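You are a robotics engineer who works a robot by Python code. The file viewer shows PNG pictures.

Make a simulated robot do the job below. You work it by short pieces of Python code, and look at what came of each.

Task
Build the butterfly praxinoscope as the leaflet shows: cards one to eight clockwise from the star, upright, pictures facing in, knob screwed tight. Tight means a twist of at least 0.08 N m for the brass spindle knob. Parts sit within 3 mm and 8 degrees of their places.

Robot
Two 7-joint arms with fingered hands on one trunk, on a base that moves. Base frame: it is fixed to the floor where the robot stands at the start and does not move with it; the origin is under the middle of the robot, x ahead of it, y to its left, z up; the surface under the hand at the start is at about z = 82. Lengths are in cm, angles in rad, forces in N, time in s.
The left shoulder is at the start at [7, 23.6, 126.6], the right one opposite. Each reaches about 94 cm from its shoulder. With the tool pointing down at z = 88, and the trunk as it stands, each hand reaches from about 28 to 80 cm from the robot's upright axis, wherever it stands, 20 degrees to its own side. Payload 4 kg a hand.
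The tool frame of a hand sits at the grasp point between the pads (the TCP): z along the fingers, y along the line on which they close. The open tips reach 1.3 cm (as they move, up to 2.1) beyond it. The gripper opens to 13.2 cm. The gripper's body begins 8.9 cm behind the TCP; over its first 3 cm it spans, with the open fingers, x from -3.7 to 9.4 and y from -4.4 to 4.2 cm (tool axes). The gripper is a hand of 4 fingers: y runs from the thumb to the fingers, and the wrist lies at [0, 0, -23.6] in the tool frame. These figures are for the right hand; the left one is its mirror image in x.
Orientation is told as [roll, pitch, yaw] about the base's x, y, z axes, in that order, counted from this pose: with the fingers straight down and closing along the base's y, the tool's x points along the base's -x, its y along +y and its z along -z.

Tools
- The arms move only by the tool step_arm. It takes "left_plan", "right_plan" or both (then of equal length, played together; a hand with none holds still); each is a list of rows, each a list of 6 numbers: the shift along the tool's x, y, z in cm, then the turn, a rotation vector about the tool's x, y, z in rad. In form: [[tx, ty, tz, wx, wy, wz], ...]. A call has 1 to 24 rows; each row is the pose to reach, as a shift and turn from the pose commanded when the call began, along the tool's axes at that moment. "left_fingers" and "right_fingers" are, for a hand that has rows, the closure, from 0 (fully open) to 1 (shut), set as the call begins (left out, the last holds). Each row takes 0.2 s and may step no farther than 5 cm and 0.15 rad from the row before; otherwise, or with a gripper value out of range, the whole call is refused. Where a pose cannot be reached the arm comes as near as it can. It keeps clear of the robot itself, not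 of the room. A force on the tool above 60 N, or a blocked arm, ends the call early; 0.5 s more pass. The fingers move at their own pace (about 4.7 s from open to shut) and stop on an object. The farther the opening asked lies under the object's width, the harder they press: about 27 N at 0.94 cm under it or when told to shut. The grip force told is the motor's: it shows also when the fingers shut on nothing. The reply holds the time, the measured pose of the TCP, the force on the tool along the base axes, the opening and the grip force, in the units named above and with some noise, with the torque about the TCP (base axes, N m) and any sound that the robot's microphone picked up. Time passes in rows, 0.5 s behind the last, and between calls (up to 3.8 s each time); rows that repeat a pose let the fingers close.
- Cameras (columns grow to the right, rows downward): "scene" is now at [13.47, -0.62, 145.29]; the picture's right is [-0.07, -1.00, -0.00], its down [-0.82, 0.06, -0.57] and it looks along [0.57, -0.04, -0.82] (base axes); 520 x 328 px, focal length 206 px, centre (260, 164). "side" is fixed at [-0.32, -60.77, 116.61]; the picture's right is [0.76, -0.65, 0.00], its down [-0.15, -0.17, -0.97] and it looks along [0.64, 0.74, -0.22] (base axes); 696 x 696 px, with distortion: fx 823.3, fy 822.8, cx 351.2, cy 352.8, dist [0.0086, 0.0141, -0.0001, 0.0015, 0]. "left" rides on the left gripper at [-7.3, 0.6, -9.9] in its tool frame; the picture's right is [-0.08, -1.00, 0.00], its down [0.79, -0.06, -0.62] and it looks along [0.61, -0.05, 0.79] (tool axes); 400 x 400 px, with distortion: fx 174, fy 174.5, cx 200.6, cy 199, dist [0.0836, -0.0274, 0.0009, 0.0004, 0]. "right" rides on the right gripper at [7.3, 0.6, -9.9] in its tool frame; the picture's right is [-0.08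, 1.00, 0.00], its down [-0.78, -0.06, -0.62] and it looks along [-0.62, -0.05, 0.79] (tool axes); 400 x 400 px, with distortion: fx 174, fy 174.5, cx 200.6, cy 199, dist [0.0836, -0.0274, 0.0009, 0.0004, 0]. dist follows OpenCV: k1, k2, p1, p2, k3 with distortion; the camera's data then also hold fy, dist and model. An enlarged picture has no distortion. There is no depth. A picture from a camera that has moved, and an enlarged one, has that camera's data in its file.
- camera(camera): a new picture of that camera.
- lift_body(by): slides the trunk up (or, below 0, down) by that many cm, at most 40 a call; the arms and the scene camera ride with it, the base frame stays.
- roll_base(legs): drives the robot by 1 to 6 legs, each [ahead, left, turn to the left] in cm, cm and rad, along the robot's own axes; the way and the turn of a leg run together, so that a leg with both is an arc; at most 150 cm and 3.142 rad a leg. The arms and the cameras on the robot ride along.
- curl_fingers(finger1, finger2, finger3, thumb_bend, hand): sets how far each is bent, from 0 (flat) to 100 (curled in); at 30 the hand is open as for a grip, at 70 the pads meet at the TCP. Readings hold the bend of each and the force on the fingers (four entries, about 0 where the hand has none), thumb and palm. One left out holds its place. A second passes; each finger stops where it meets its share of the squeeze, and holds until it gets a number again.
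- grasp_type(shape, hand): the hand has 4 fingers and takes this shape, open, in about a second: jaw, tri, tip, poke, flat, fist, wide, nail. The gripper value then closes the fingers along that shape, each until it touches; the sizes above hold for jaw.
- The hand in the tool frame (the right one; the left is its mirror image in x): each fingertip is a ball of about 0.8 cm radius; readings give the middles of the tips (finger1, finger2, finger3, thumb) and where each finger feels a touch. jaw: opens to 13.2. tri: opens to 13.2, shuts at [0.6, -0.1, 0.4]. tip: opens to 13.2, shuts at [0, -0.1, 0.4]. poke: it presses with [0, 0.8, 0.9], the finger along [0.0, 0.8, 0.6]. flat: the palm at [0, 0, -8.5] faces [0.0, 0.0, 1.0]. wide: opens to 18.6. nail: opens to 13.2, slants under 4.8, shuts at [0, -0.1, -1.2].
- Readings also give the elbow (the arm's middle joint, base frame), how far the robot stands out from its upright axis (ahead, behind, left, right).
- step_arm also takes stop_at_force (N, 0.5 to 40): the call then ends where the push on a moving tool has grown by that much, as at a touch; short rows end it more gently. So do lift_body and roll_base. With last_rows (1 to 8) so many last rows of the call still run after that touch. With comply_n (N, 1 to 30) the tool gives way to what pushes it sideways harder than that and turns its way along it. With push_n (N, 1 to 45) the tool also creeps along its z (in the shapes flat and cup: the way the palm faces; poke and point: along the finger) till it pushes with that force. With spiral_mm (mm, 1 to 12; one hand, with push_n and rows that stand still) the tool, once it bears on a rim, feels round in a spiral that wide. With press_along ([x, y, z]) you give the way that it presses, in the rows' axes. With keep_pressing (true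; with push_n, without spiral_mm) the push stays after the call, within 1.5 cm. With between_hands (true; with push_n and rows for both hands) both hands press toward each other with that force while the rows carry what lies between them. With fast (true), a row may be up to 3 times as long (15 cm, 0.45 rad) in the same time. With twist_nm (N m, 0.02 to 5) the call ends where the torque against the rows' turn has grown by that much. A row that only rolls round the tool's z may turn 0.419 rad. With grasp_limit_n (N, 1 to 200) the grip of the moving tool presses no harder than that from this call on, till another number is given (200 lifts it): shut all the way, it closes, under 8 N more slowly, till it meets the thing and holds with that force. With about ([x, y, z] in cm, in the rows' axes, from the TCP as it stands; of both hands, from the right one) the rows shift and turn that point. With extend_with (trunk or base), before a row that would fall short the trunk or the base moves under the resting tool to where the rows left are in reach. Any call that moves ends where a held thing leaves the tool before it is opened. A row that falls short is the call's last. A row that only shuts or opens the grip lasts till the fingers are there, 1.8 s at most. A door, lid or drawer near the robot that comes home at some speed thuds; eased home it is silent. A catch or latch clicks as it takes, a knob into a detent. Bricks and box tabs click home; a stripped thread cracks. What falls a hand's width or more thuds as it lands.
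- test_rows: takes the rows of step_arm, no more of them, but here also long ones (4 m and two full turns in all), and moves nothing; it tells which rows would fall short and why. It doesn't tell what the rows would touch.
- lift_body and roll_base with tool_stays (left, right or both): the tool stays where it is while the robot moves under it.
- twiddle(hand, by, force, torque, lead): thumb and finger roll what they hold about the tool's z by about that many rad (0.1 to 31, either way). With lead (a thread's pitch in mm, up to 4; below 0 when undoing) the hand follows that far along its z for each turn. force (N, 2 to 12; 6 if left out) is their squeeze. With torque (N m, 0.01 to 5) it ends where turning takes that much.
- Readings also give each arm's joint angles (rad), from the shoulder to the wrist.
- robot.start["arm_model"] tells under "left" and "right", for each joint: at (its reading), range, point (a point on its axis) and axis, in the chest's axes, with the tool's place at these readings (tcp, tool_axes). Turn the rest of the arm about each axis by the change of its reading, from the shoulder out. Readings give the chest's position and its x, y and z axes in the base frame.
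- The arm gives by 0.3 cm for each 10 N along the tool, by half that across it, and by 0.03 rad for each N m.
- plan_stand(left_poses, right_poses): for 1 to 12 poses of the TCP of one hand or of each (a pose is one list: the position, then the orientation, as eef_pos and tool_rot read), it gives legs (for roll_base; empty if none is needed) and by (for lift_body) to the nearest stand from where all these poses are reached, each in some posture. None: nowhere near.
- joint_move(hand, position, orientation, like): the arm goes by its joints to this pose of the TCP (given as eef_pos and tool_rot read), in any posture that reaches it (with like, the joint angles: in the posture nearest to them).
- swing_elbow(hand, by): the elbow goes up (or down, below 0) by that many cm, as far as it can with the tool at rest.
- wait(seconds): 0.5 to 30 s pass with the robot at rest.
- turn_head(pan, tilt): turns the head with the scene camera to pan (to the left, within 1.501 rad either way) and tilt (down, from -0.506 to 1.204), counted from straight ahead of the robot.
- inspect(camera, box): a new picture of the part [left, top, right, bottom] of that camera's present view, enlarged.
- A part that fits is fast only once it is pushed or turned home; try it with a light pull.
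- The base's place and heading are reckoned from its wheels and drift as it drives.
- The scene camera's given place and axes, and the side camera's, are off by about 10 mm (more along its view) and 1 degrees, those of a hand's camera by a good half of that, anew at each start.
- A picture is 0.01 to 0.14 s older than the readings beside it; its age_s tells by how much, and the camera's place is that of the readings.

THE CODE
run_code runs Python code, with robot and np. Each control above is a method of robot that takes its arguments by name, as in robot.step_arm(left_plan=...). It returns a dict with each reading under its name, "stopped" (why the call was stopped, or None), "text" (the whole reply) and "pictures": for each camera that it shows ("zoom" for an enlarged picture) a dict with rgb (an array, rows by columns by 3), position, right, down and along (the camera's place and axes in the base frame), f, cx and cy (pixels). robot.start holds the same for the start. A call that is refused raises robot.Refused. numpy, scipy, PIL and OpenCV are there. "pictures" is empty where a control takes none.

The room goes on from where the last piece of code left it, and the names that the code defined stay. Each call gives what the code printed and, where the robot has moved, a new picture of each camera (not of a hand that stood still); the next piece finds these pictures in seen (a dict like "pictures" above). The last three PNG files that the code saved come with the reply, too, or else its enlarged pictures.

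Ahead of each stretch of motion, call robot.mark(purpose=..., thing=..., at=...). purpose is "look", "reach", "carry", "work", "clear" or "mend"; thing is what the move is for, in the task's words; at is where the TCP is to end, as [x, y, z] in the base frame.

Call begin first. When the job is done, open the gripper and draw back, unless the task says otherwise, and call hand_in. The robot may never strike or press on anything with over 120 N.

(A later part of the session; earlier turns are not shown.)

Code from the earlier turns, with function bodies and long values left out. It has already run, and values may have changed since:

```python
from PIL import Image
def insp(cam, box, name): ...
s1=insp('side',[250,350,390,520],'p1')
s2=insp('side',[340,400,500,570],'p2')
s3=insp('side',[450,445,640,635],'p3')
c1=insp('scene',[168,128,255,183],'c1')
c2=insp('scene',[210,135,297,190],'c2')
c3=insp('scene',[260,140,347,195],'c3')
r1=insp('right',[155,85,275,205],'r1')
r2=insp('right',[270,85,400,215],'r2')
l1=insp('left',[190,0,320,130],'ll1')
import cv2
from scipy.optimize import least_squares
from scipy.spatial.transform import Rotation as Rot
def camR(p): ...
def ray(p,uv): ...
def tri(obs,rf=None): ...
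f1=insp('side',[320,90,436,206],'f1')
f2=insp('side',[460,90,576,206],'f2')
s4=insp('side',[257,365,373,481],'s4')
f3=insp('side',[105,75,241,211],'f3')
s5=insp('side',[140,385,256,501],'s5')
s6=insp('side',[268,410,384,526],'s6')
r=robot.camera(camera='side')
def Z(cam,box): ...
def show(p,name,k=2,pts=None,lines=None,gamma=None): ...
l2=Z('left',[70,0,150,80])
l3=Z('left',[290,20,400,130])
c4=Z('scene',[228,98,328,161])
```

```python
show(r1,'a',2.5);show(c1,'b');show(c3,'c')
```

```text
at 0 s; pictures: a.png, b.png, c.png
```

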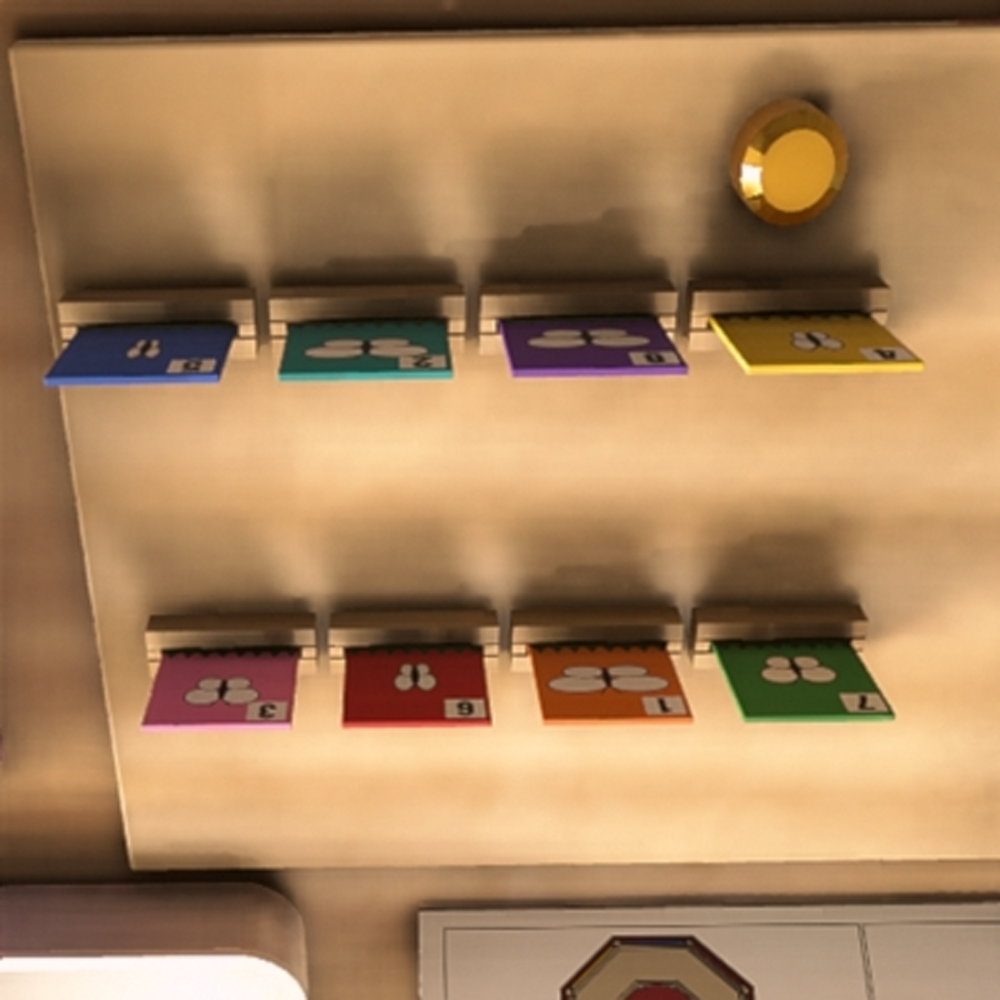

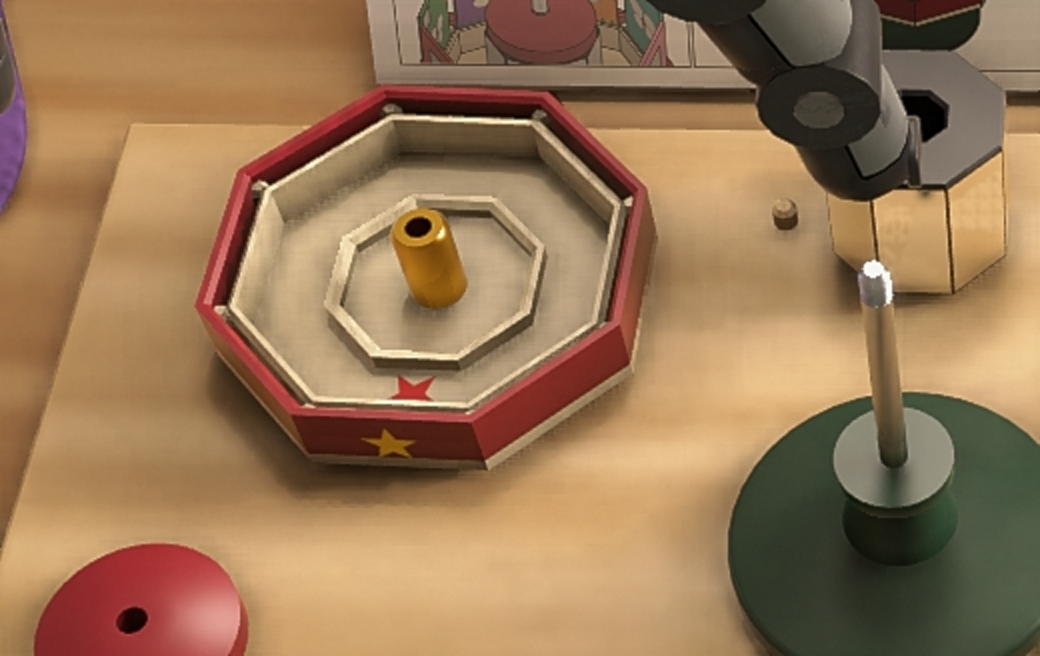

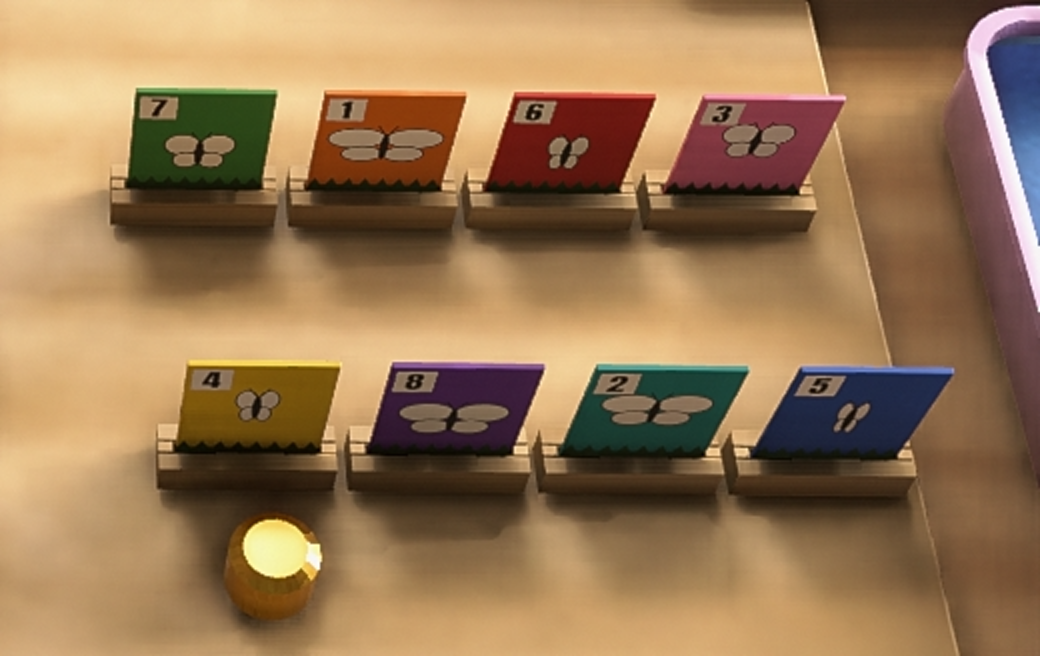

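```python
r3=Z('right',[60,60,380,380]); l4=Z('left',[20,40,360,380]); c5=Z('scene',[135,110,222,165])
show(r3,'a',2.5,gamma=0.7);show(l4,'b',2.5,gamma=0.7);show(c5,'c',gamma=0.6)
```

```text
at 0 s; pictures: a.png, b.png, c.png
```

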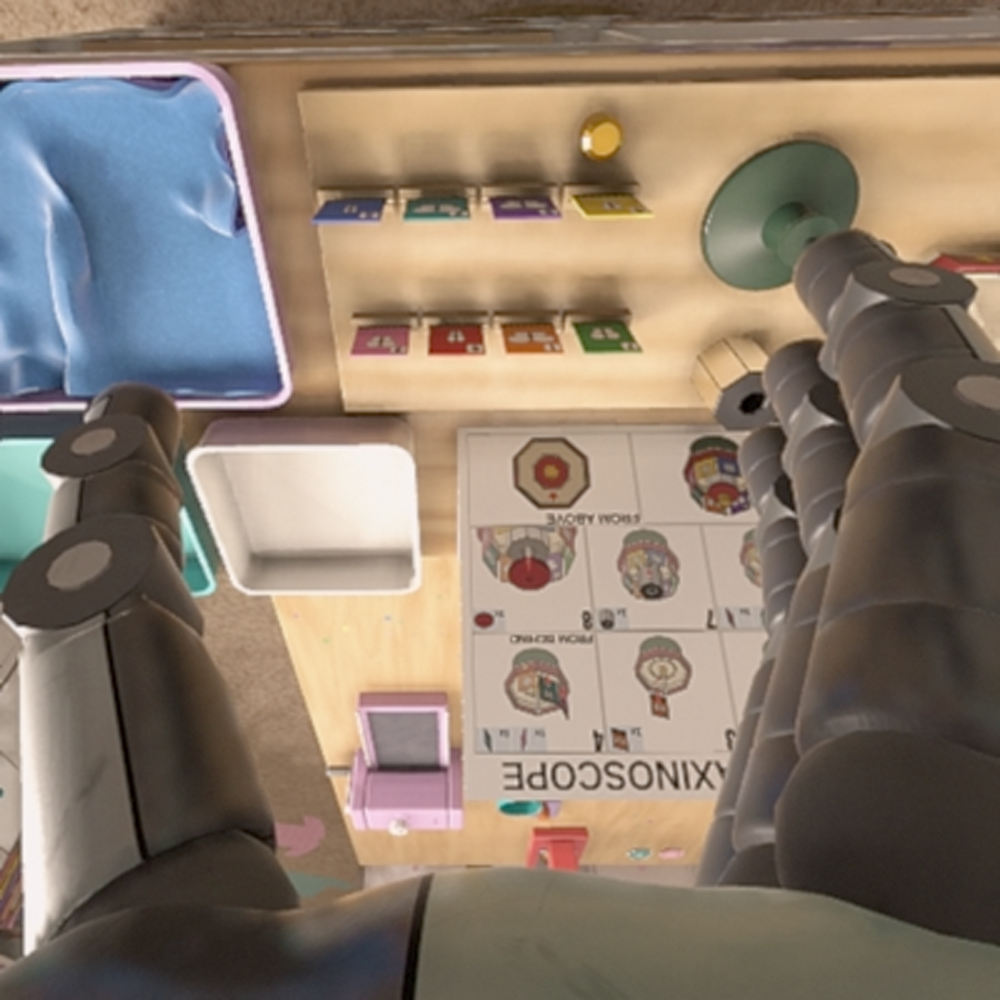

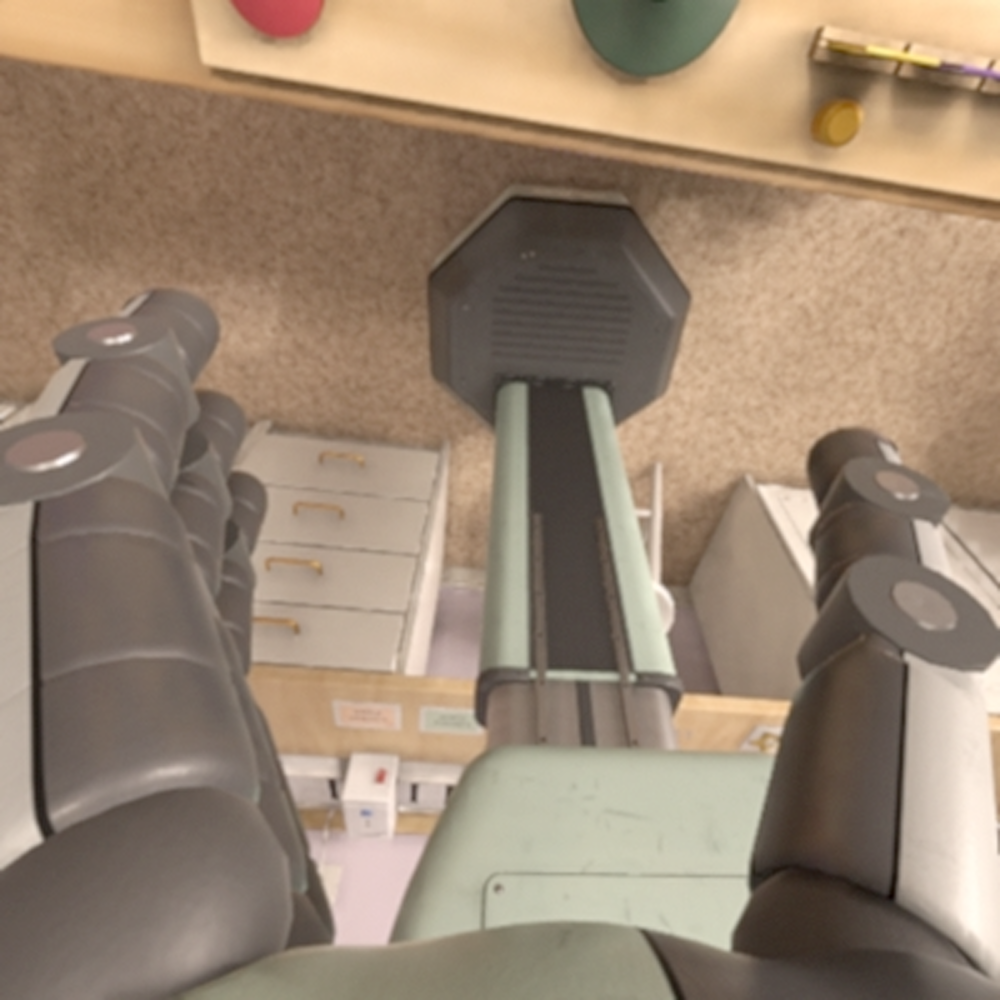

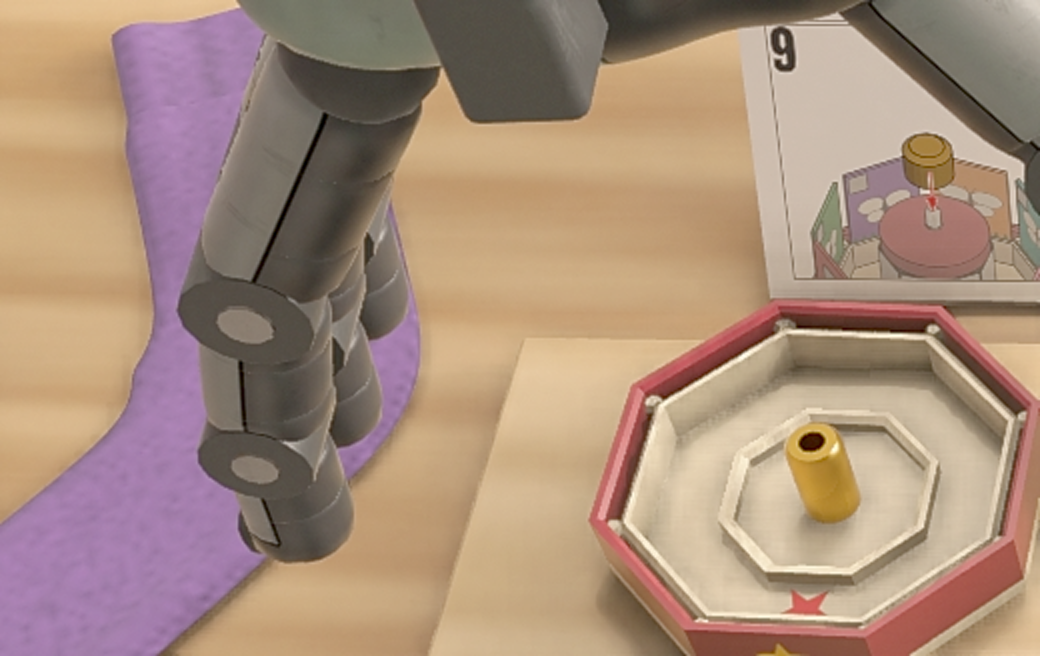

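```python
R0=np.diag([-1.,1,-1])
def toolR(rpy): return Rot.from_euler('xyz',rpy).as_matrix()@R0
st=robot.start
CAL={c:np.zeros(6) for c in ('side','scene','left','right')}
def campose(p,cal=None):
    c=(cal or CAL)[p['cam']]
    if '_R' not in p: p['_R']=camR(p)
    R=p['_R']
    return np.array(p['position'],float)+R@c[:3], R@Rot.from_rotvec(c[3:]).as_matrix()
def proj(p,X,cal=None,pose=None):
    o,R=pose or campose(p,cal); q=(np.asarray(X,float)-o)@R
    return np.stack([p['cx']+p['f']*q[...,0]/q[...,2],p['cy']+p['f']*q[...,1]/q[...,2]],-1)
def ray(p,uv):
    o,R=campose(p); d=R@np.array([(uv[0]-p['cx'])/p['f'],(uv[1]-p['cy'])/p['f'],1.0]); return o,d/np.linalg.norm(d)
def onz(p,uv,z):
    o,d=ray(p,uv); return o+d*(z-o[2])/d[2]
OBS=[]; FIX={}
def ob(p,k,sig=1.0,**pts):
    for n,uv in pts.items(): OBS.append((p,n,np.array(uv,float)/k,sig))
def tips(r,h): return np.array(r[h+'_eef_pos'])+np.array(r[h+'_fingertips'])@toolR(r[h+'_tool_rot']).T
nom=np.array([[2.3,7.43,.5],[0,7.43,.5],[-2.3,7.43,.5],[0,-7.52,.4]])
for h,sx in (('right',1),('left',-1)):
    for i in range(4): FIX[h[0]+'f%d'%i]=np.array(st[h+'_eef_pos'])+toolR(st[h+'_tool_rot'])@(nom[i]*[sx,1,1])
ob(f1,1,6,rf0=(172,573),rf1=(308,570),rf2=(436,567)); ob(f2,1,7,rf3=(401,572))
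ob(f3,1,5,lf2=(79,529),lf1=(188,529),lf0=(294,528),lf3=(597,523))
ob(c5,2,3,lf2=(298,509)); ob(c1,2,3,lf3=(858,138))
ob(s4,1,1.5,D0=(14,321),D1=(149,387),D3=(639,349),D4=(679,270),D5=(529,216),D6=(299,207),D7=(84,248),E0=(18,437),E1=(151,511),E3=(640,470),E4=(680,389),slv=(350,255))
ob(c1,2,1,D0=(292,416),D1=(474,421),D2=(620,324),D3=(647,189),D4=(549,91),D5=(381,86),D6=(237,172),D7=(196,304),E1=(489,469),E2=(633,371),slv=(418,226),tip=(874,270),sh=(893,457),cap=(132,620),BBL=(130,124))
ob(s2,1,1.5,L4=(164,265),R4=(290,316),L8=(331,338),R8=(470,395),L2=(519,419),R2=(677,486),L7=(437,166),R7=(560,209),L1=(604,227),knob=(117,517),prism=(327,64))
ob(s3,1,1.5,L1=(122,39),R1=(245,81),L6=(290,99),R6=(428,147),L3=(479,167),R3=(636,223),L2=(46,211),R2=(186,270),L5=(238,294),R5=(399,363))
ob(c3,2,1,L7=(136,90),R7=(277,92),L1=(325,92),R1=(466,94),L6=(515,95),R6=(656,96),L3=(704,97),R3=(845,98),L4=(189,362),R4=(341,364),L8=(393,364),R8=(545,366),L2=(597,367),R2=(749,369),L5=(801,369),R5=(953,371),knob=(275,548))
ob(r1,2.5,0.8,R5=(45,382),L5=(220,379),R2=(279,376),L2=(453,374),R8=(513,373),L8=(688,371),R4=(748,369),L4=(923,367),R3=(142,728),L3=(292,726),R6=(343,724),L6=(492,723),R1=(544,721),L1=(693,719),R7=(745,719),L7=(895,717),knob=(798,169),BFR=(10,44),BBR=(130,869))
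ob(l3,2,1,L4=(187,255),R4=(367,288),L8=(425,301),R8=(598,336),L2=(655,349),knob=(131,442),BFR=(667,651))
ob(l2,2,1.5,cap=(405,283),BFL=(190,598)); ob(s5,1,2,cap=(358.5,274),BFL=(38,327)); ob(c4,2,1,BBR=(1037,437))
ob(s1,1,1.5,tip=(367,46)); ob(l1,1,1,tip=(238,37)); ob(s6,1,1.5,sh=(348,191)); ob(l1,1,2,sh=(185,70)); ob(r2,1,1.5,prism=(94,315))
P0=dict(zb=82.8,dx=61.6,dy=16.8,dyaw=-0.05,dR=6.9,dH=2.6,slvH=3.6,sx=51.4,sy=2.7,ztip=97,zsh=88.3,zc=89.6,W=4.2,byaw=-0.057,capx=48,capy=22,capz=84.5,kx=45,ky=-10,kz=85.4,px=63.8,py=2.4,pz=88.6)
for n,(x,y) in {4:(48.4,-10),8:(48.1,-15.5),2:(47.8,-21),5:(47.5,-26.5),7:(57.8,-9.4),1:(57.5,-15),6:(57.2,-20.4),3:(56.9,-26)}.items(): P0['x%d'%n]=x;P0['y%d'%n]=y
for n,(x,y) in dict(BFL=(43,27),BFR=(40,-30),BBL=(69,25),BBR=(66,-31)).items(): P0[n+'x']=x;P0[n+'y']=y
def point(n,P):
    if n in FIX: return FIX[n]
    if n[0] in 'DE' and n[1:].isdigit():
        a=P['dyaw']+np.pi-np.pi/8+int(n[1:])*np.pi/4
        return np.array([P['dx']+P['dR']*np.cos(a),P['dy']+P['dR']*np.sin(a),P['zb']+(P['dH'] if n[0]=='D' else 0)])
    if n[0] in 'LR' and n[1:].isdigit():
        s=(1 if n[0]=='L' else -1)*P['W']/2
        return np.array([P['x'+n[1]]-s*np.sin(P['byaw']),P['y'+n[1]]+s*np.cos(P['byaw']),P['zc']])
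    if n[0]=='B': return np.array([P[n+'x'],P[n+'y'],P['zb']])
    if n+'_x' in P: return np.array([P[n+'_x'],P[n+'_y'],P[n+'_z']])
    return np.array({'slv':lambda:(P['dx'],P['dy'],P['zb']+P['slvH']),'tip':lambda:(P['sx'],P['sy'],P['ztip']),'sh':lambda:(P['sx'],P['sy'],P['zsh']),'cap':lambda:(P['capx'],P['capy'],P['capz']),'knob':lambda:(P['kx'],P['ky'],P['kz']),'prism':lambda:(P['px'],P['py'],P['pz'])}[n]())
def BA(verbose=True):
    global P0
    names=list(P0); cams=list(CAL)
    x0=np.r_[[P0[n] for n in names],np.concatenate([CAL[c] for c in cams])]
    def un(x): return dict(zip(names,x)),{c:x[len(names)+6*i:len(names)+6*i+6] for i,c in enumerate(cams)}
    def res(x):
        P,cal=un(x); out=[]; cache={}
        for p,n,uv,s in OBS:
            if id(p) not in cache: cache[id(p)]=campose(p,cal)
            out.append((proj(p,point(n,P),pose=cache[id(p)])-uv)/s)
        for c in cams:
            k=1 if c in('side','scene') else .55
            out.append(cal[c]/(k*np.array([.7,.7,1.2,.012,.012,.012])))
        return np.concatenate(out)
    s=least_squares(res,x0,loss='soft_l1',f_scale=2,x_scale='jac')
    P,cal=un(s.x); P0=P; CAL.update(cal)
    sd=np.sqrt(np.diag(np.linalg.pinv(s.jac.T@s.jac)))
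    if verbose:
        print(' '.join('%s=%.3f(%.2f)'%(n,P[n],e) for n,e in zip(names,sd)))
        for i,c in enumerate(cams): print(c,cal[c][:3],np.degrees(cal[c][3:]),sd[len(names)+6*i:len(names)+6*i+3])
        print('rms',np.sqrt(np.mean(s.fun**2)))
        for i,(p,n,uv,sg) in enumerate(OBS):
            e=s.fun[2*i:2*i+2]
            if np.abs(e).max()>2: print(p['cam'],n,e*sg)
BA()
```

```text
zb=83.324(0.14) dx=62.054(0.16) dy=17.335(0.15) dyaw=-0.104(0.00) dR=7.057(0.03) dH=2.574(0.02) slvH=3.483(0.04) sx=51.818(0.10) sy=2.778(0.10) ztip=96.881(0.08) zsh=88.279(0.11) zc=89.458(0.10) W=4.152(0.02) byaw=-0.062(0.00) capx=49.715(0.13) capy=24.703(0.15) capz=84.730(0.14) kx=45.233(0.11) ky=-10.316(0.11) kz=85.288(0.12) px=64.040(0.24) py=1.911(0.23) pz=88.779(0.15) x4=48.728(0.11) y4=-10.023(0.11) x8=48.348(0.12) y8=-15.585(0.12) x2=47.966(0.13) y2=-21.160(0.13) x5=47.626(0.14) y5=-26.727(0.14) x7=58.261(0.12) y7=-9.436(0.14) x1=57.886(0.13) y1=-15.011(0.14) x6=57.527(0.14) y6=-20.583(0.15) x3=57.167(0.15) y3=-26.157(0.17) BFLx=45.173(0.13) BFLy=30.038(0.17) BFRx=41.270(0.16) BFRy=-29.406(0.15) BBLx=69.869(0.24) BBLy=28.438(0.22) BBRx=66.023(0.19) BBRy=-31.136(0.22)
side [0.284 0.491 0.864] [0.346 0.173 0.596] [0.236 0.103 0.3  ]
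scene [-0.428 -0.265 -0.717] [-0.328  0.06  -0.888] [0.164 0.142 0.173]
left [-0.077 -0.156 -0.192] [0.136 0.34  0.313] [0.122 0.144 0.109]
right [-0.446  0.081 -0.051] [-0.363 -0.223  0.189] [0.194 0.171 0.121]
rms 0.5462238910862549
side D5 [4.274 0.238]
side D6 [-4.237  0.092]
side E0 [0.789 3.347]
at 0 s; pictures: none, as the robot has not moved
```

```python
from scipy.spatial.transform import Slerp
def Rz(a): return Rot.from_euler('z',a).as_matrix()
def Y(yaw): return Rz(yaw)@R0
CMD={h:[np.array(st[h+'_eef_pos'],float),Y(0)] for h in('left','right')}
def rows_of(h,poses,base=None):
    p0,Rr=base or CMD[h]
    return [list(map(float,np.r_[Rr.T@(np.asarray(p)-p0),Rot.from_matrix(Rr.T@R).as_rotvec()])) for p,R in poses]
def T(h,wps):
    r=robot.test_rows(**{h+'_plan':rows_of(h,[(p,Y(y)) for p,y in wps])}); return r['text']
print(T('left',[((62,17.3,100),-0.1),((62,17.3,85),-0.1),((62,17.3,100),-0.1),((51.8,2.8,100),0),((51.8,2.8,90),0)]))
for n in (1,5,3,4):
    print(n,T('right',[((P0['x%d'%n],P0['y%d'%n],100),-1.63),((P0['x%d'%n],P0['y%d'%n],88.5),-1.63)]))
print(T('right',[((51.8+6*np.cos(f),2.8+6*np.sin(f),96),f-np.pi/2) for f in np.radians([45,0,-22,-45,-67,-90])]))
print(T('right',[((51.8+6*np.cos(f),2.8+6*np.sin(f),96),f-np.pi/2) for f in np.radians([90,135,180,225,270,315,360])]))
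# leaflet
print('leaf BR',tri([(c4,(767/2,398/2)),(r1,(419/2.5,911/2.5))]))
lf=Z('scene',[185,45,315,140]); print('leaf TR',tri([(lf,(467,29)),(r3,(465/2.5,798/2.5))]))
print('peg',onz(c1,(785/2,222/2),83.32))
```

```text
every row is in reach
left fingertips at the last pose, as now bent (base frame): [[53.8, 10.3, 89.5], [51.5, 10.3, 89.5], [49.2, 10.3, 89.5], [51.6, -4.7, 89.6]]
1 every row is in reach
right fingertips at the last pose, as now bent (base frame): [[65.3, -13.2, 88.1], [65.1, -15.5, 88.1], [65.0, -17.7, 88.1], [50.2, -14.6, 88.2]]
5 every row is in reach
right fingertips at the last pose, as now bent (base frame): [[55.0, -24.9, 88.1], [54.9, -27.2, 88.1], [54.7, -29.5, 88.1], [40.0, -26.3, 88.2]]
3 every row is in reach
right fingertips at the last pose, as now bent (base frame): [[64.5, -24.3, 88.1], [64.4, -26.6, 88.1], [64.3, -28.9, 88.1], [49.5, -25.7, 88.2]]
4 every row is in reach
right fingertips at the last pose, as now bent (base frame): [[56.1, -8.2, 88.1], [56.0, -10.5, 88.1], [55.8, -12.8, 88.1], [41.1, -9.6, 88.2]]
right hand would fall short: row 1, 3, 4, 5, 6 (row 1: the arm would meet the other arm; short by 2.2 cm and 0.052 rad; another posture of the arm reaches the last pose; with extend_with the robot looks for a place from which the rows are in reach)
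right fingertips at the last pose, as now bent (base frame): [[53.9, -10.6, 95.6], [51.6, -10.6, 95.6], [49.3, -10.6, 95.6], [51.6, 4.3, 95.7]]
right hand would fall short: row 1, 2, 3, 4, 6, 7 (row 1: the arm would meet the other arm; short by 5.5 cm and 0.0 rad; another posture of the arm reaches the last pose; with extend_with the robot looks for a place from which the rows are in reach)
right fingertips at the last pose, as now bent (base frame): [[65.0, 5.1, 95.6], [65.0, 2.8, 95.6], [65.0, 0.5, 95.6], [50.1, 2.8, 95.7]]
leaf BR (array([ 69.004, -21.19 ,  82.848]), array([0.05, 0.05]))
leaf TR (array([ 84.248, -22.129, 108.513]), array([0.045, 0.045]))
peg [64.52   6.466 83.32 ]
at 0 s; pictures: scene, side, 040_zoom.png
```

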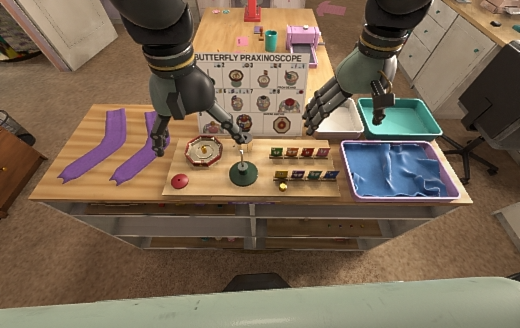

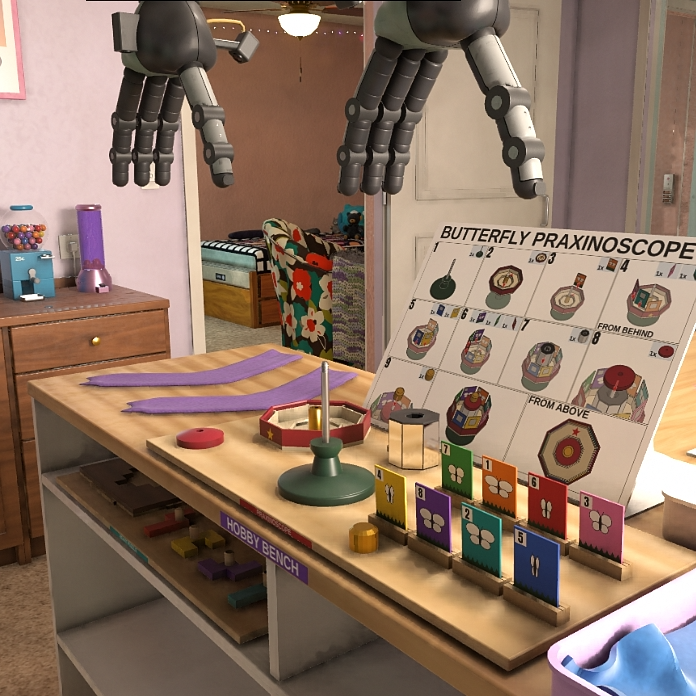

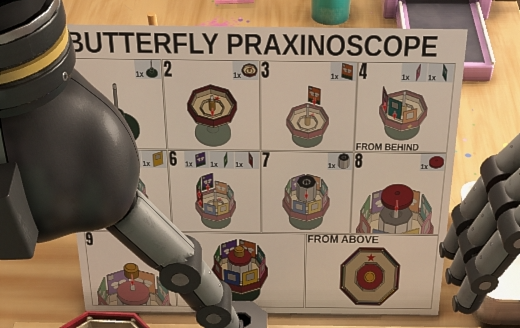

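```python
print(T('right',[((50,-22,105),1.5),((50,-22,105),3.1),((P0['x6'],P0['y6'],100),4.65),((P0['x6'],P0['y6'],88.5),4.65)]))
YAW={'left':0.,'right':0.}; LAST=dict(st); LOG=[]
def brief(r,h):
    print('t=%.1f'%r['time'],'stopped:',r['stopped'])
    for k in ('eef_pos','tool_rot','contact_force','torque','opening','grip_force','finger forces','fingertips','joint angles'): print('  ',k,r.get(h+'_'+k))
    ex=[k for k in r if k not in st]
    for k in ex: print('  *',k,r[k])
def curve(pts,blend=3.0,n=40):
    # pts: rows of [x,y,z,yaw]; corners rounded
    pts=[np.asarray(p,float) for p in pts]; out=[pts[0]]
    for i in range(1,len(pts)-1):
        a,b,c=pts[i-1:i+2]
        la=max(np.linalg.norm((b-a)[:3]),1e-6); lc=max(np.linalg.norm((c-b)[:3]),1e-6)
        bl=blend[i-1] if hasattr(blend,'__len__') else blend
        u=b+(a-b)*min(.5,bl/la); v=b+(c-b)*min(.5,bl/lc)
        out+=[(1-t)**2*u+2*t*(1-t)*b+t*t*v for t in np.linspace(0,1,n)]
    out.append(pts[-1]); return np.array(out)
def sample(C,v=3.5,w=0.14,ease=(2,3)):
    d=np.diff(C,axis=0); ds=np.maximum(np.linalg.norm(d[:,:3],axis=1)/v,np.abs(d[:,3])/w)+1e-9
    S=np.r_[0,np.cumsum(ds)]; n=1
    while True:
        i=np.arange(n); sp=np.minimum(1,np.minimum((i+1)/(ease[0]+1),(n-i)/(ease[1]+1)))
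        if sp.sum()>=S[-1]: break
        n+=1
    s=np.cumsum(sp)/sp.sum()*S[-1]
    return np.stack([np.interp(s,S,C[:,k]) for k in range(C.shape[1])],1)
TILT={'left':np.zeros(3),'right':np.zeros(3)}   # small extra turn, tool axes
def poseof(q): return (q[:3],Y(q[3])@Rot.from_rotvec(q[4:7]).as_matrix())
def plan(h,wps,tilt=None,blend=3.0,**k):
    t1=TILT[h] if tilt is None else np.asarray(tilt,float)
    pts=[np.r_[CMD[h][0],YAW[h],TILT[h]]]+[np.r_[w,t1] if len(w)==4 else np.asarray(w,float) for w in wps]
    return sample(curve(pts,blend),**k)
def setcmd(h,q): CMD[h]=[q[:3].copy(),poseof(q)[1]]; YAW[h]=q[3]; TILT[h]=q[4:7].copy()
def resync(h,r):
    R=toolR(r[h+'_tool_rot'])@Rot.from_rotvec(-TILT[h]).as_matrix(); M=R@R0.T
    y=np.arctan2(M[1,0],M[0,0]); y+=2*np.pi*np.round((YAW[h]-y)/2/np.pi)
    setcmd(h,np.r_[r[h+'_eef_pos'],y,TILT[h]])
def play(Q,fingers=None,quiet=False,**kw):
    global LAST
    n=max(len(q) for q in Q.values())
    Q={h:np.r_[q,np.repeat(q[-1:],n-len(q),0)] for h,q in Q.items()}
    m=int(np.ceil(n/24)); cuts=np.linspace(0,n,m+1).round().astype(int)
    for a,b in zip(cuts[:-1],cuts[1:]):
        args={h+'_plan':rows_of(h,[poseof(x) for x in q[a:b]]) for h,q in Q.items()}
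        if a==0:
            for h,f in (fingers or {}).items(): args[h+'_fingers']=float(f)
        r=robot.step_arm(**args,**kw); LAST=r
        for h,q in Q.items():
            setcmd(h,q[b-1]); LOG.append((h,q[b-1].copy(),r))
            if r['stopped'] or 'push_n' in kw or 'comply_n' in kw: resync(h,r)
        if r['stopped']: break
    if not quiet or r['stopped']:
        for h in Q: print(h,'rows',n,'cmd',CMD[h][0],round(YAW[h],3)); brief(r,h)
    return r
def go(h,wps,f=None,tilt=None,blend=3.0,v=3.5,w=0.14,ease=(2,3),**kw):
    return play({h:plan(h,wps,tilt,blend,v=v,w=w,ease=ease)},None if f is None else {h:f},**kw)
def hold(h,n,f=None,**kw):
    return play({h:np.repeat(np.r_[CMD[h][0],YAW[h],TILT[h]][None],n,0)},None if f is None else {h:f},**kw)
dx,dy,dyaw=P0['dx'],P0['dy'],P0['dyaw']
robot.mark(purpose='reach',thing='drum',at=[dx,dy,85.45])
r=robot.grasp_type(shape='wide',hand='left'); brief(r,'left')
r=go('left',[(dx-1,dy,100,dyaw),(dx,dy,91,dyaw)],f=0.12,blend=6)
print(r['pictures'].keys(), r['pictures']['left']['position'])
```

```text
every row is in reach
right fingertips at the last pose, as now bent (base frame): [[64.9, -18.7, 88.1], [64.8, -21.0, 88.1], [64.6, -23.3, 88.1], [49.9, -20.1, 88.2]]
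t=0.9 stopped: None
   eef_pos [40.06, 9.44, 115.7]
   tool_rot [-0.001, 0.001, -0.001]
   contact_force [0.2, 0.2, 0.6]
   torque [0.02, 0.0, -0.01]
   opening 18.39
   grip_force 0.0
   finger forces [0.1, 0.0, 0.0, 0.0, 0.0, 0.1]
   fingertips [[-2.32, 10.19, -1.17], [0.02, 10.13, -1.19], [2.2, 10.18, -1.16], [-0.01, -10.09, -1.53]]
   joint angles [2.253, 0.51, -1.665, 2.121, -1.461, 0.632, -1.522]
left rows 13 cmd [62.054 17.335 91.   ] -0.104
t=4.0 stopped: None
   eef_pos [61.82, 17.4, 90.93]
   tool_rot [-0.001, -0.002, -0.106]
   contact_force [0.5, 0.0, 0.0]
   torque [0.02, 0.0, -0.02]
   opening 16.47
   grip_force 0.0
   finger forces [0.0, 0.0, 0.0, 0.0, 0.0, 0.0]
   fingertips [[-2.25, 8.9, -0.49], [0.01, 8.87, -0.56], [2.29, 8.9, -0.5], [0.0, -9.11, -0.75]]
   joint angles [1.834, 0.353, -2.208, 1.365, -1.079, 0.344, -2.227]
  * left joints allow a turn about the tool's z of [0.873, -5.411]
Traceback (most recent call last):
  File "code15", line 64, in <module>
    print(r['pictures'].keys(), r['pictures']['left']['position'])
                                ~~~~~~~~~~~~~^^^^^^^^
KeyError: 'left'
at 4 s; pictures: scene, left, side
```

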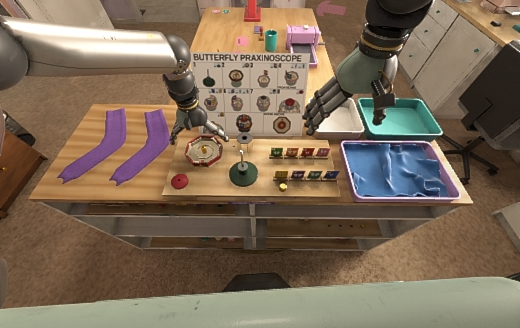

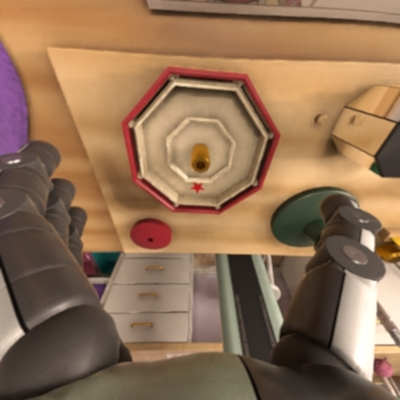

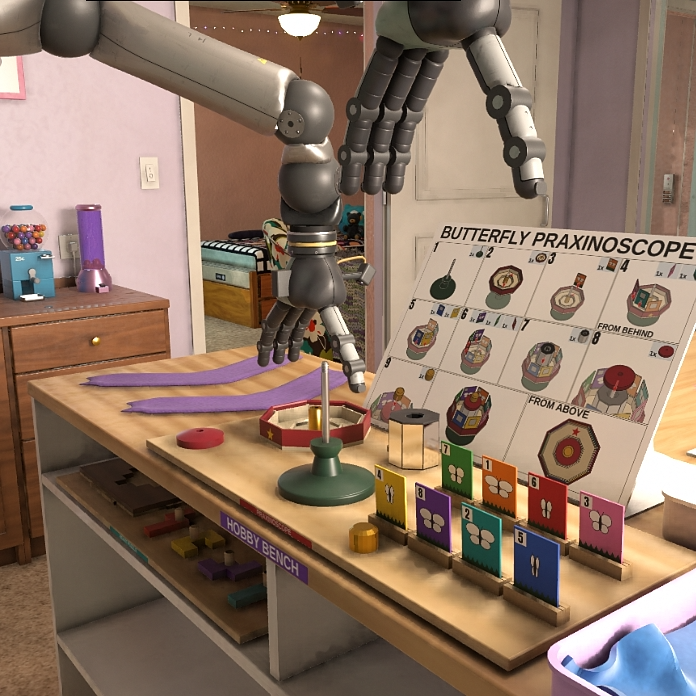

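```python
print(LAST['text'])
def octa(cx,cy,z,ap,yaw):
    a=yaw+np.pi-np.pi/8+np.arange(9)*np.pi/4; R=ap/np.cos(np.pi/8)
    return np.stack([cx+R*np.cos(a),cy+R*np.sin(a),0*a+z],1)
def circ(cx,cy,z,r,n=40):
    a=np.linspace(0,2*np.pi,n+1); return np.stack([cx+r*np.cos(a),cy+r*np.sin(a),0*a+z],1)
l5=Z('left',[115,55,285,225]); l6=Z('left',[150,58,260,168]); s7=Z('side',[252,295,372,415])
print(l5['position'], toolR(LAST['left_tool_rot']).T@(l5['position']-LAST['left_eef_pos']), toolR(st['left_tool_rot']).T@(l1['position']-st['left_eef_pos']),toolR(st['right_tool_rot']).T@(r1['position']-st['right_eef_pos']))
print(toolR(LAST['left_tool_rot']).T@camR(l5)); print(toolR(st['left_tool_rot']).T@camR(l1))
AP=P0['dR']*np.cos(np.pi/8)
show(l5,'a',2.5,pts=proj(l5,octa(dx,dy,P0['zb']+P0['dH'],AP,dyaw)));show(l6,'b',2.5);show(s7,'c',1.5,pts=proj(s7,tips(LAST,'left')))
```

```text
time: 4.0
left_eef_pos: [61.82, 17.4, 90.93]
left_tool_rot: [-0.001, -0.002, -0.106]
left_contact_force: [0.5, 0.0, 0.0]
left_torque: [0.02, 0.0, -0.02]
left_opening: 16.47
left_grip_force: 0.0
left_shape: wide
left_bend: [16.0, 16.0, 16.0, 2.0]
left_finger forces: [0.0, 0.0, 0.0, 0.0, 0.0, 0.0]
left_fingertips: [[-2.25, 8.9, -0.49], [0.01, 8.87, -0.56], [2.29, 8.9, -0.5], [0.0, -9.11, -0.75]]
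left_joint angles: [1.834, 0.353, -2.208, 1.365, -1.079, 0.344, -2.227]
left_elbow: [39.94, 33.38, 133.37]
right_eef_pos: [44.28, -19.93, 115.22]
right_tool_rot: [0.0, 0.002, 0.0]
right_contact_force: [0.3, -1.2, 0.2]
right_torque: [-0.01, 0.0, 0.05]
right_opening: 13.18
right_grip_force: 0.0
right_shape: jaw
right_bend: [30.0, 30.0, 30.0, 30.0]
right_finger forces: [0.0, 0.0, 0.0, 0.1, 0.1, 0.0]
right_fingertips: [[2.29, 7.45, 0.42], [0.01, 7.42, 0.47], [-2.27, 7.47, 0.52], [0.01, -7.42, 0.4]]
right_joint angles: [2.377, 0.714, -1.932, 2.07, -1.463, 0.609, 1.279]
right_elbow: [27.41, -44.44, 146.24]
left joints allow a turn about the tool's z of: [0.873, -5.411]
trunk travel left (down, up): [-74.5, 19.5]
robot x, y, heading: [-0.04, 0.06, -0.0]
stands out: [72.0, 28.8, 41.6, 51.7]
chest position: [0.58, -0.02, 126.58]
chest axes: [[1.0, 0.0, -0.0039], [0.0, 1.0, 0.0003], [0.0039, -0.0003, 1.0]]
head pan, tilt: [-0.072, 0.965]
[ 69.18  17.29 100.58] [-7.35   0.66  -9.636] [-7.1    0.597 -9.678] [ 7.3    0.52  -9.925]
[[-0.078  0.785  0.615]
 [-0.997 -0.063 -0.047]
 [ 0.002 -0.617  0.787]]
[[-0.079  0.784  0.615]
 [-0.997 -0.062 -0.048]
 [ 0.001 -0.617  0.787]]
at 4 s; pictures: a.png, b.png, c.png
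```

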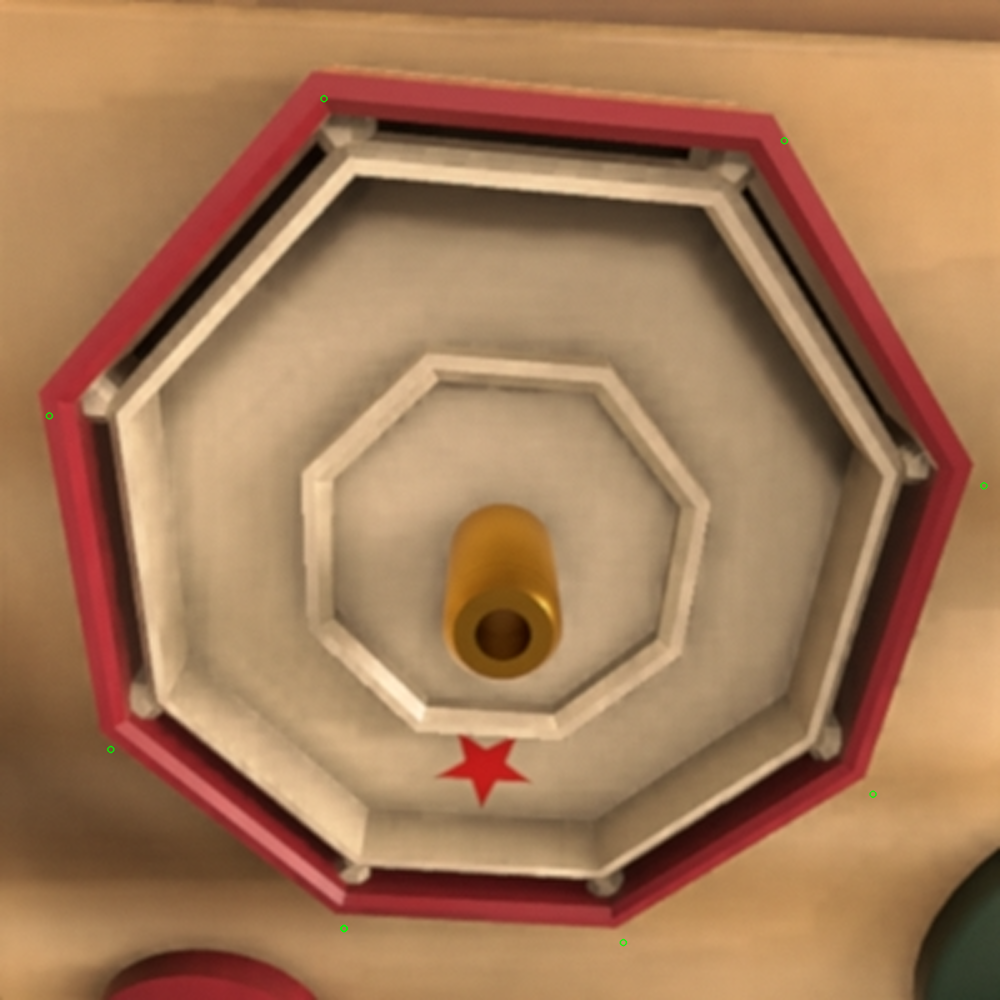

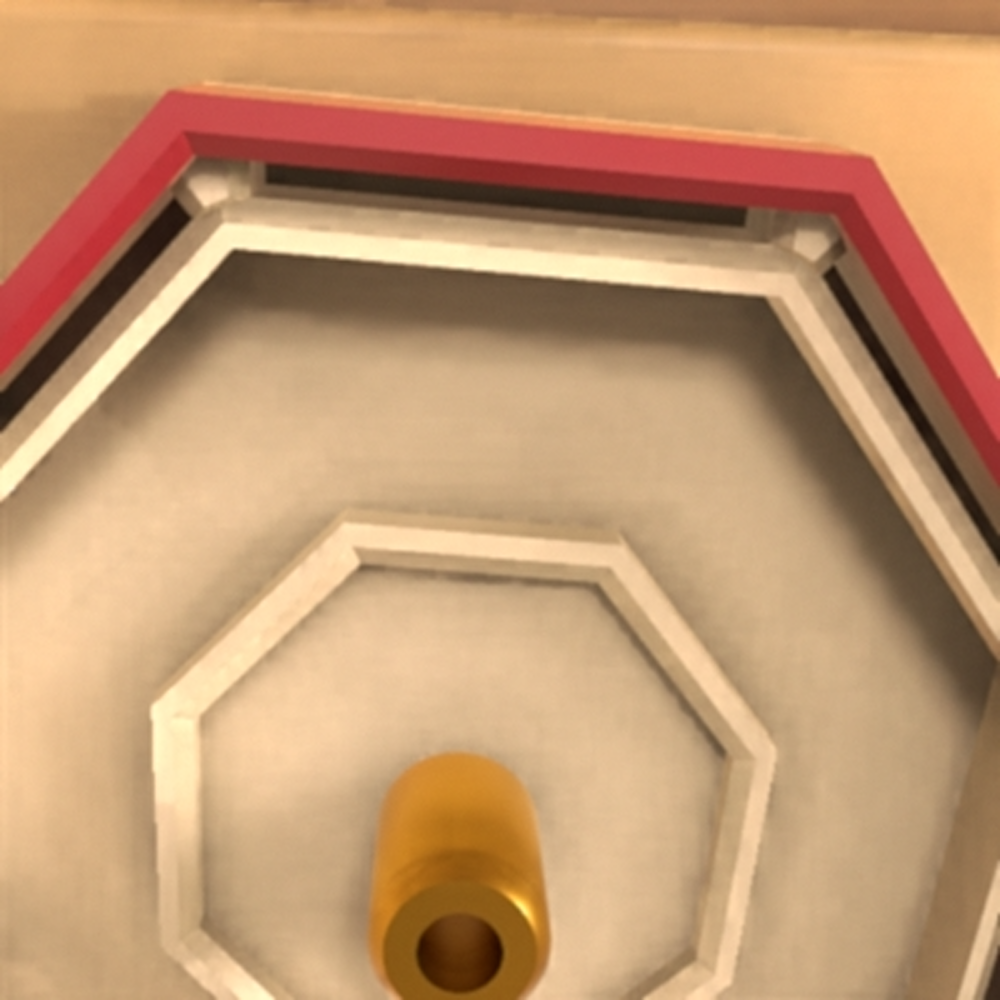

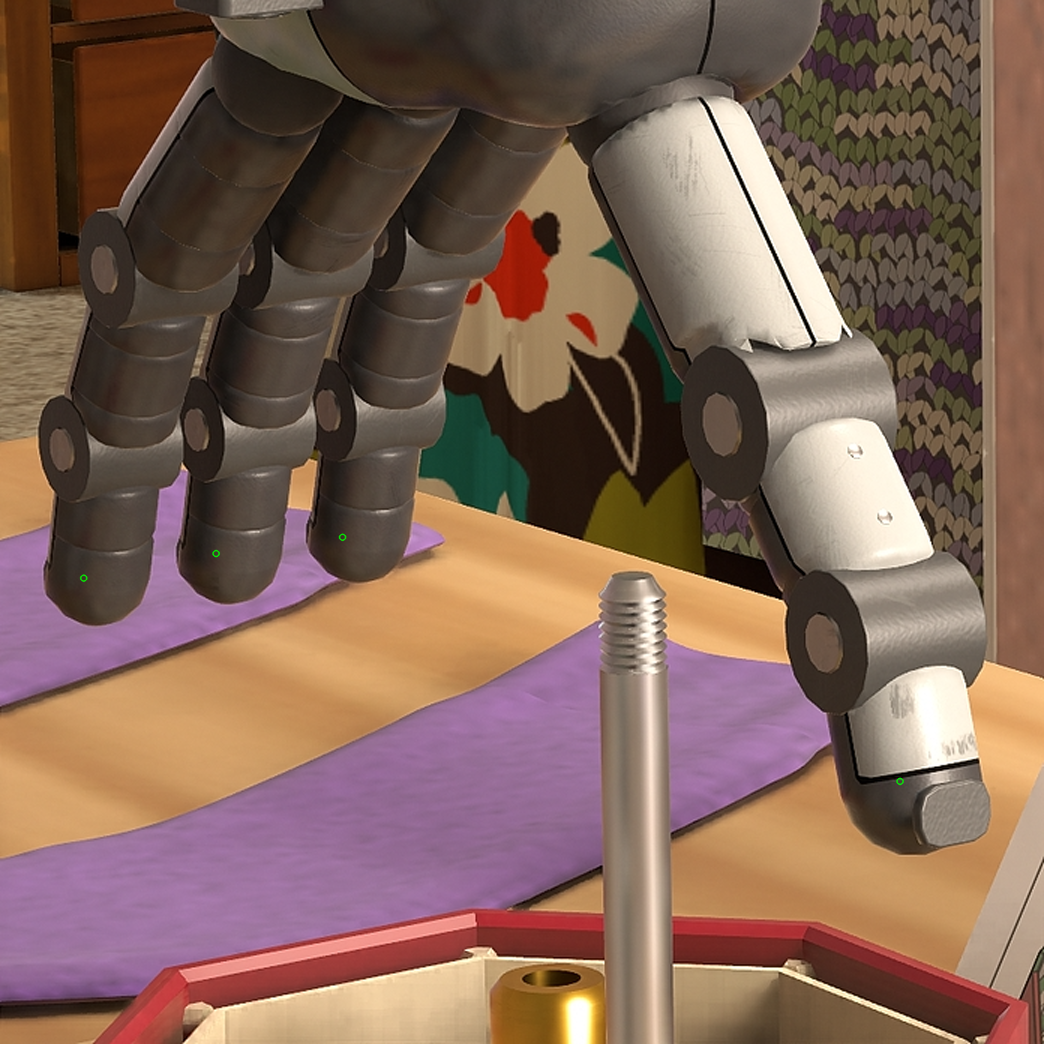

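```python
CO={'left':np.array([-7.3,0.6,-9.9]),'right':np.array([7.3,0.6,-9.9])}
CR={'left':(Rot.from_matrix([toolR(LAST['left_tool_rot']).T@camR(l5),toolR(st['left_tool_rot']).T@camR(l1)]).mean().as_matrix())}
CR['right']=np.diag([-1,1,1.])@CR['left']@np.diag([-1,1,1.])
print(CR['right'],toolR(st['right_tool_rot']).T@camR(r1))
def tcp(p):
    h=p['cam']; R=camR(p)@CR[h].T; return np.array(p['position'])-R@CO[h],R
print(tcp(l1)[0],tcp(r1)[0],tcp(l5)[0])
for h,sx,p in (('right',1,r1),('left',-1,l1)):
    o,R=tcp(p)
    for i in range(4): FIX[h[0]+'f%d'%i]=o+R@(nom[i]*[sx,1,1])
o,R=tcp(l5)
for i,t in enumerate([[-2.3,8.89,-.52],[0,8.89,-.52],[2.3,8.89,-.52],[0,-9.08,-.75]]): FIX['lg%d'%i]=o+R@t
ob(s7,1.5,4,lg2=(100,574),lg1=(230,553),lg0=(358,533),lg3=(910,783))
ob(l5,2.5,1,D0=(334,913),D1=(615,927),D2=(863,777),D3=(972,464),D4=(774,116),D5=(313,71),D6=(40,394),D7=(102,731),slv=(503,634))
l7=Z('left',[125,205,192,272]); l8=Z('left',[300,70,400,190]); c6=Z('scene',[200,118,287,173])
BA()
show(l7,'a',2,pts=[proj(l7,point('cap',P0)),proj(l7,point('BFL',P0))]);show(l8,'b',2);show(c6,'c',2,pts=[proj(c6,point(n,P0)) for n in('prism','tip','sh','slv','D1','D2','L7','L4')])
```

```text
[[-0.079 -0.785 -0.615]
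 [ 0.997 -0.063 -0.047]
 [-0.002 -0.617  0.787]] [[-0.077 -0.785 -0.615]
 [ 0.997 -0.061 -0.048]
 [ 0.    -0.616  0.787]]
[ 39.867   9.409 115.49 ] [ 44.246 -19.986 115.212] [61.879 17.462 90.664]
zb=82.970(0.06) dx=62.044(0.08) dy=17.508(0.10) dyaw=-0.101(0.00) dR=7.106(0.02) dH=2.585(0.02) slvH=3.497(0.03) sx=51.741(0.08) sy=2.781(0.09) ztip=96.667(0.06) zsh=88.014(0.06) zc=89.227(0.06) W=4.173(0.02) byaw=-0.057(0.00) capx=49.572(0.08) capy=24.866(0.11) capz=84.381(0.07) kx=45.194(0.09) ky=-10.409(0.08) kz=85.018(0.07) px=64.071(0.22) py=1.968(0.21) pz=88.502(0.11) x4=48.698(0.09) y4=-10.101(0.08) x8=48.343(0.09) y8=-15.693(0.08) x2=47.989(0.10) y2=-21.296(0.08) x5=47.677(0.10) y5=-26.896(0.09) x7=58.287(0.10) y7=-9.474(0.09) x1=57.940(0.10) y1=-15.079(0.09) x6=57.612(0.11) y6=-20.681(0.09) x3=57.282(0.11) y3=-26.288(0.09) BFLx=44.977(0.08) BFLy=30.216(0.11) BFRx=41.304(0.11) BFRy=-29.668(0.10) BBLx=69.871(0.14) BBLy=28.735(0.14) BBRx=66.295(0.15) BBRy=-31.301(0.12)
side [0.496 0.535 0.36 ] [ 0.234 -0.001  0.496] [0.11  0.095 0.149]
scene [-0.186  0.041 -0.922] [-0.214 -0.117 -1.134] [0.123 0.131 0.11 ]
left [-0.139  0.044 -0.025] [0.356 0.506 0.124] [0.114 0.1   0.065]
right [-0.538  0.014 -0.067] [-0.411 -0.187 -0.077] [0.185 0.167 0.099]
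rms 0.5800621561282807
side D5 [4.473 0.024]
side D6 [-4.017 -0.447]
at 4 s; pictures: a.png, b.png, c.png
```

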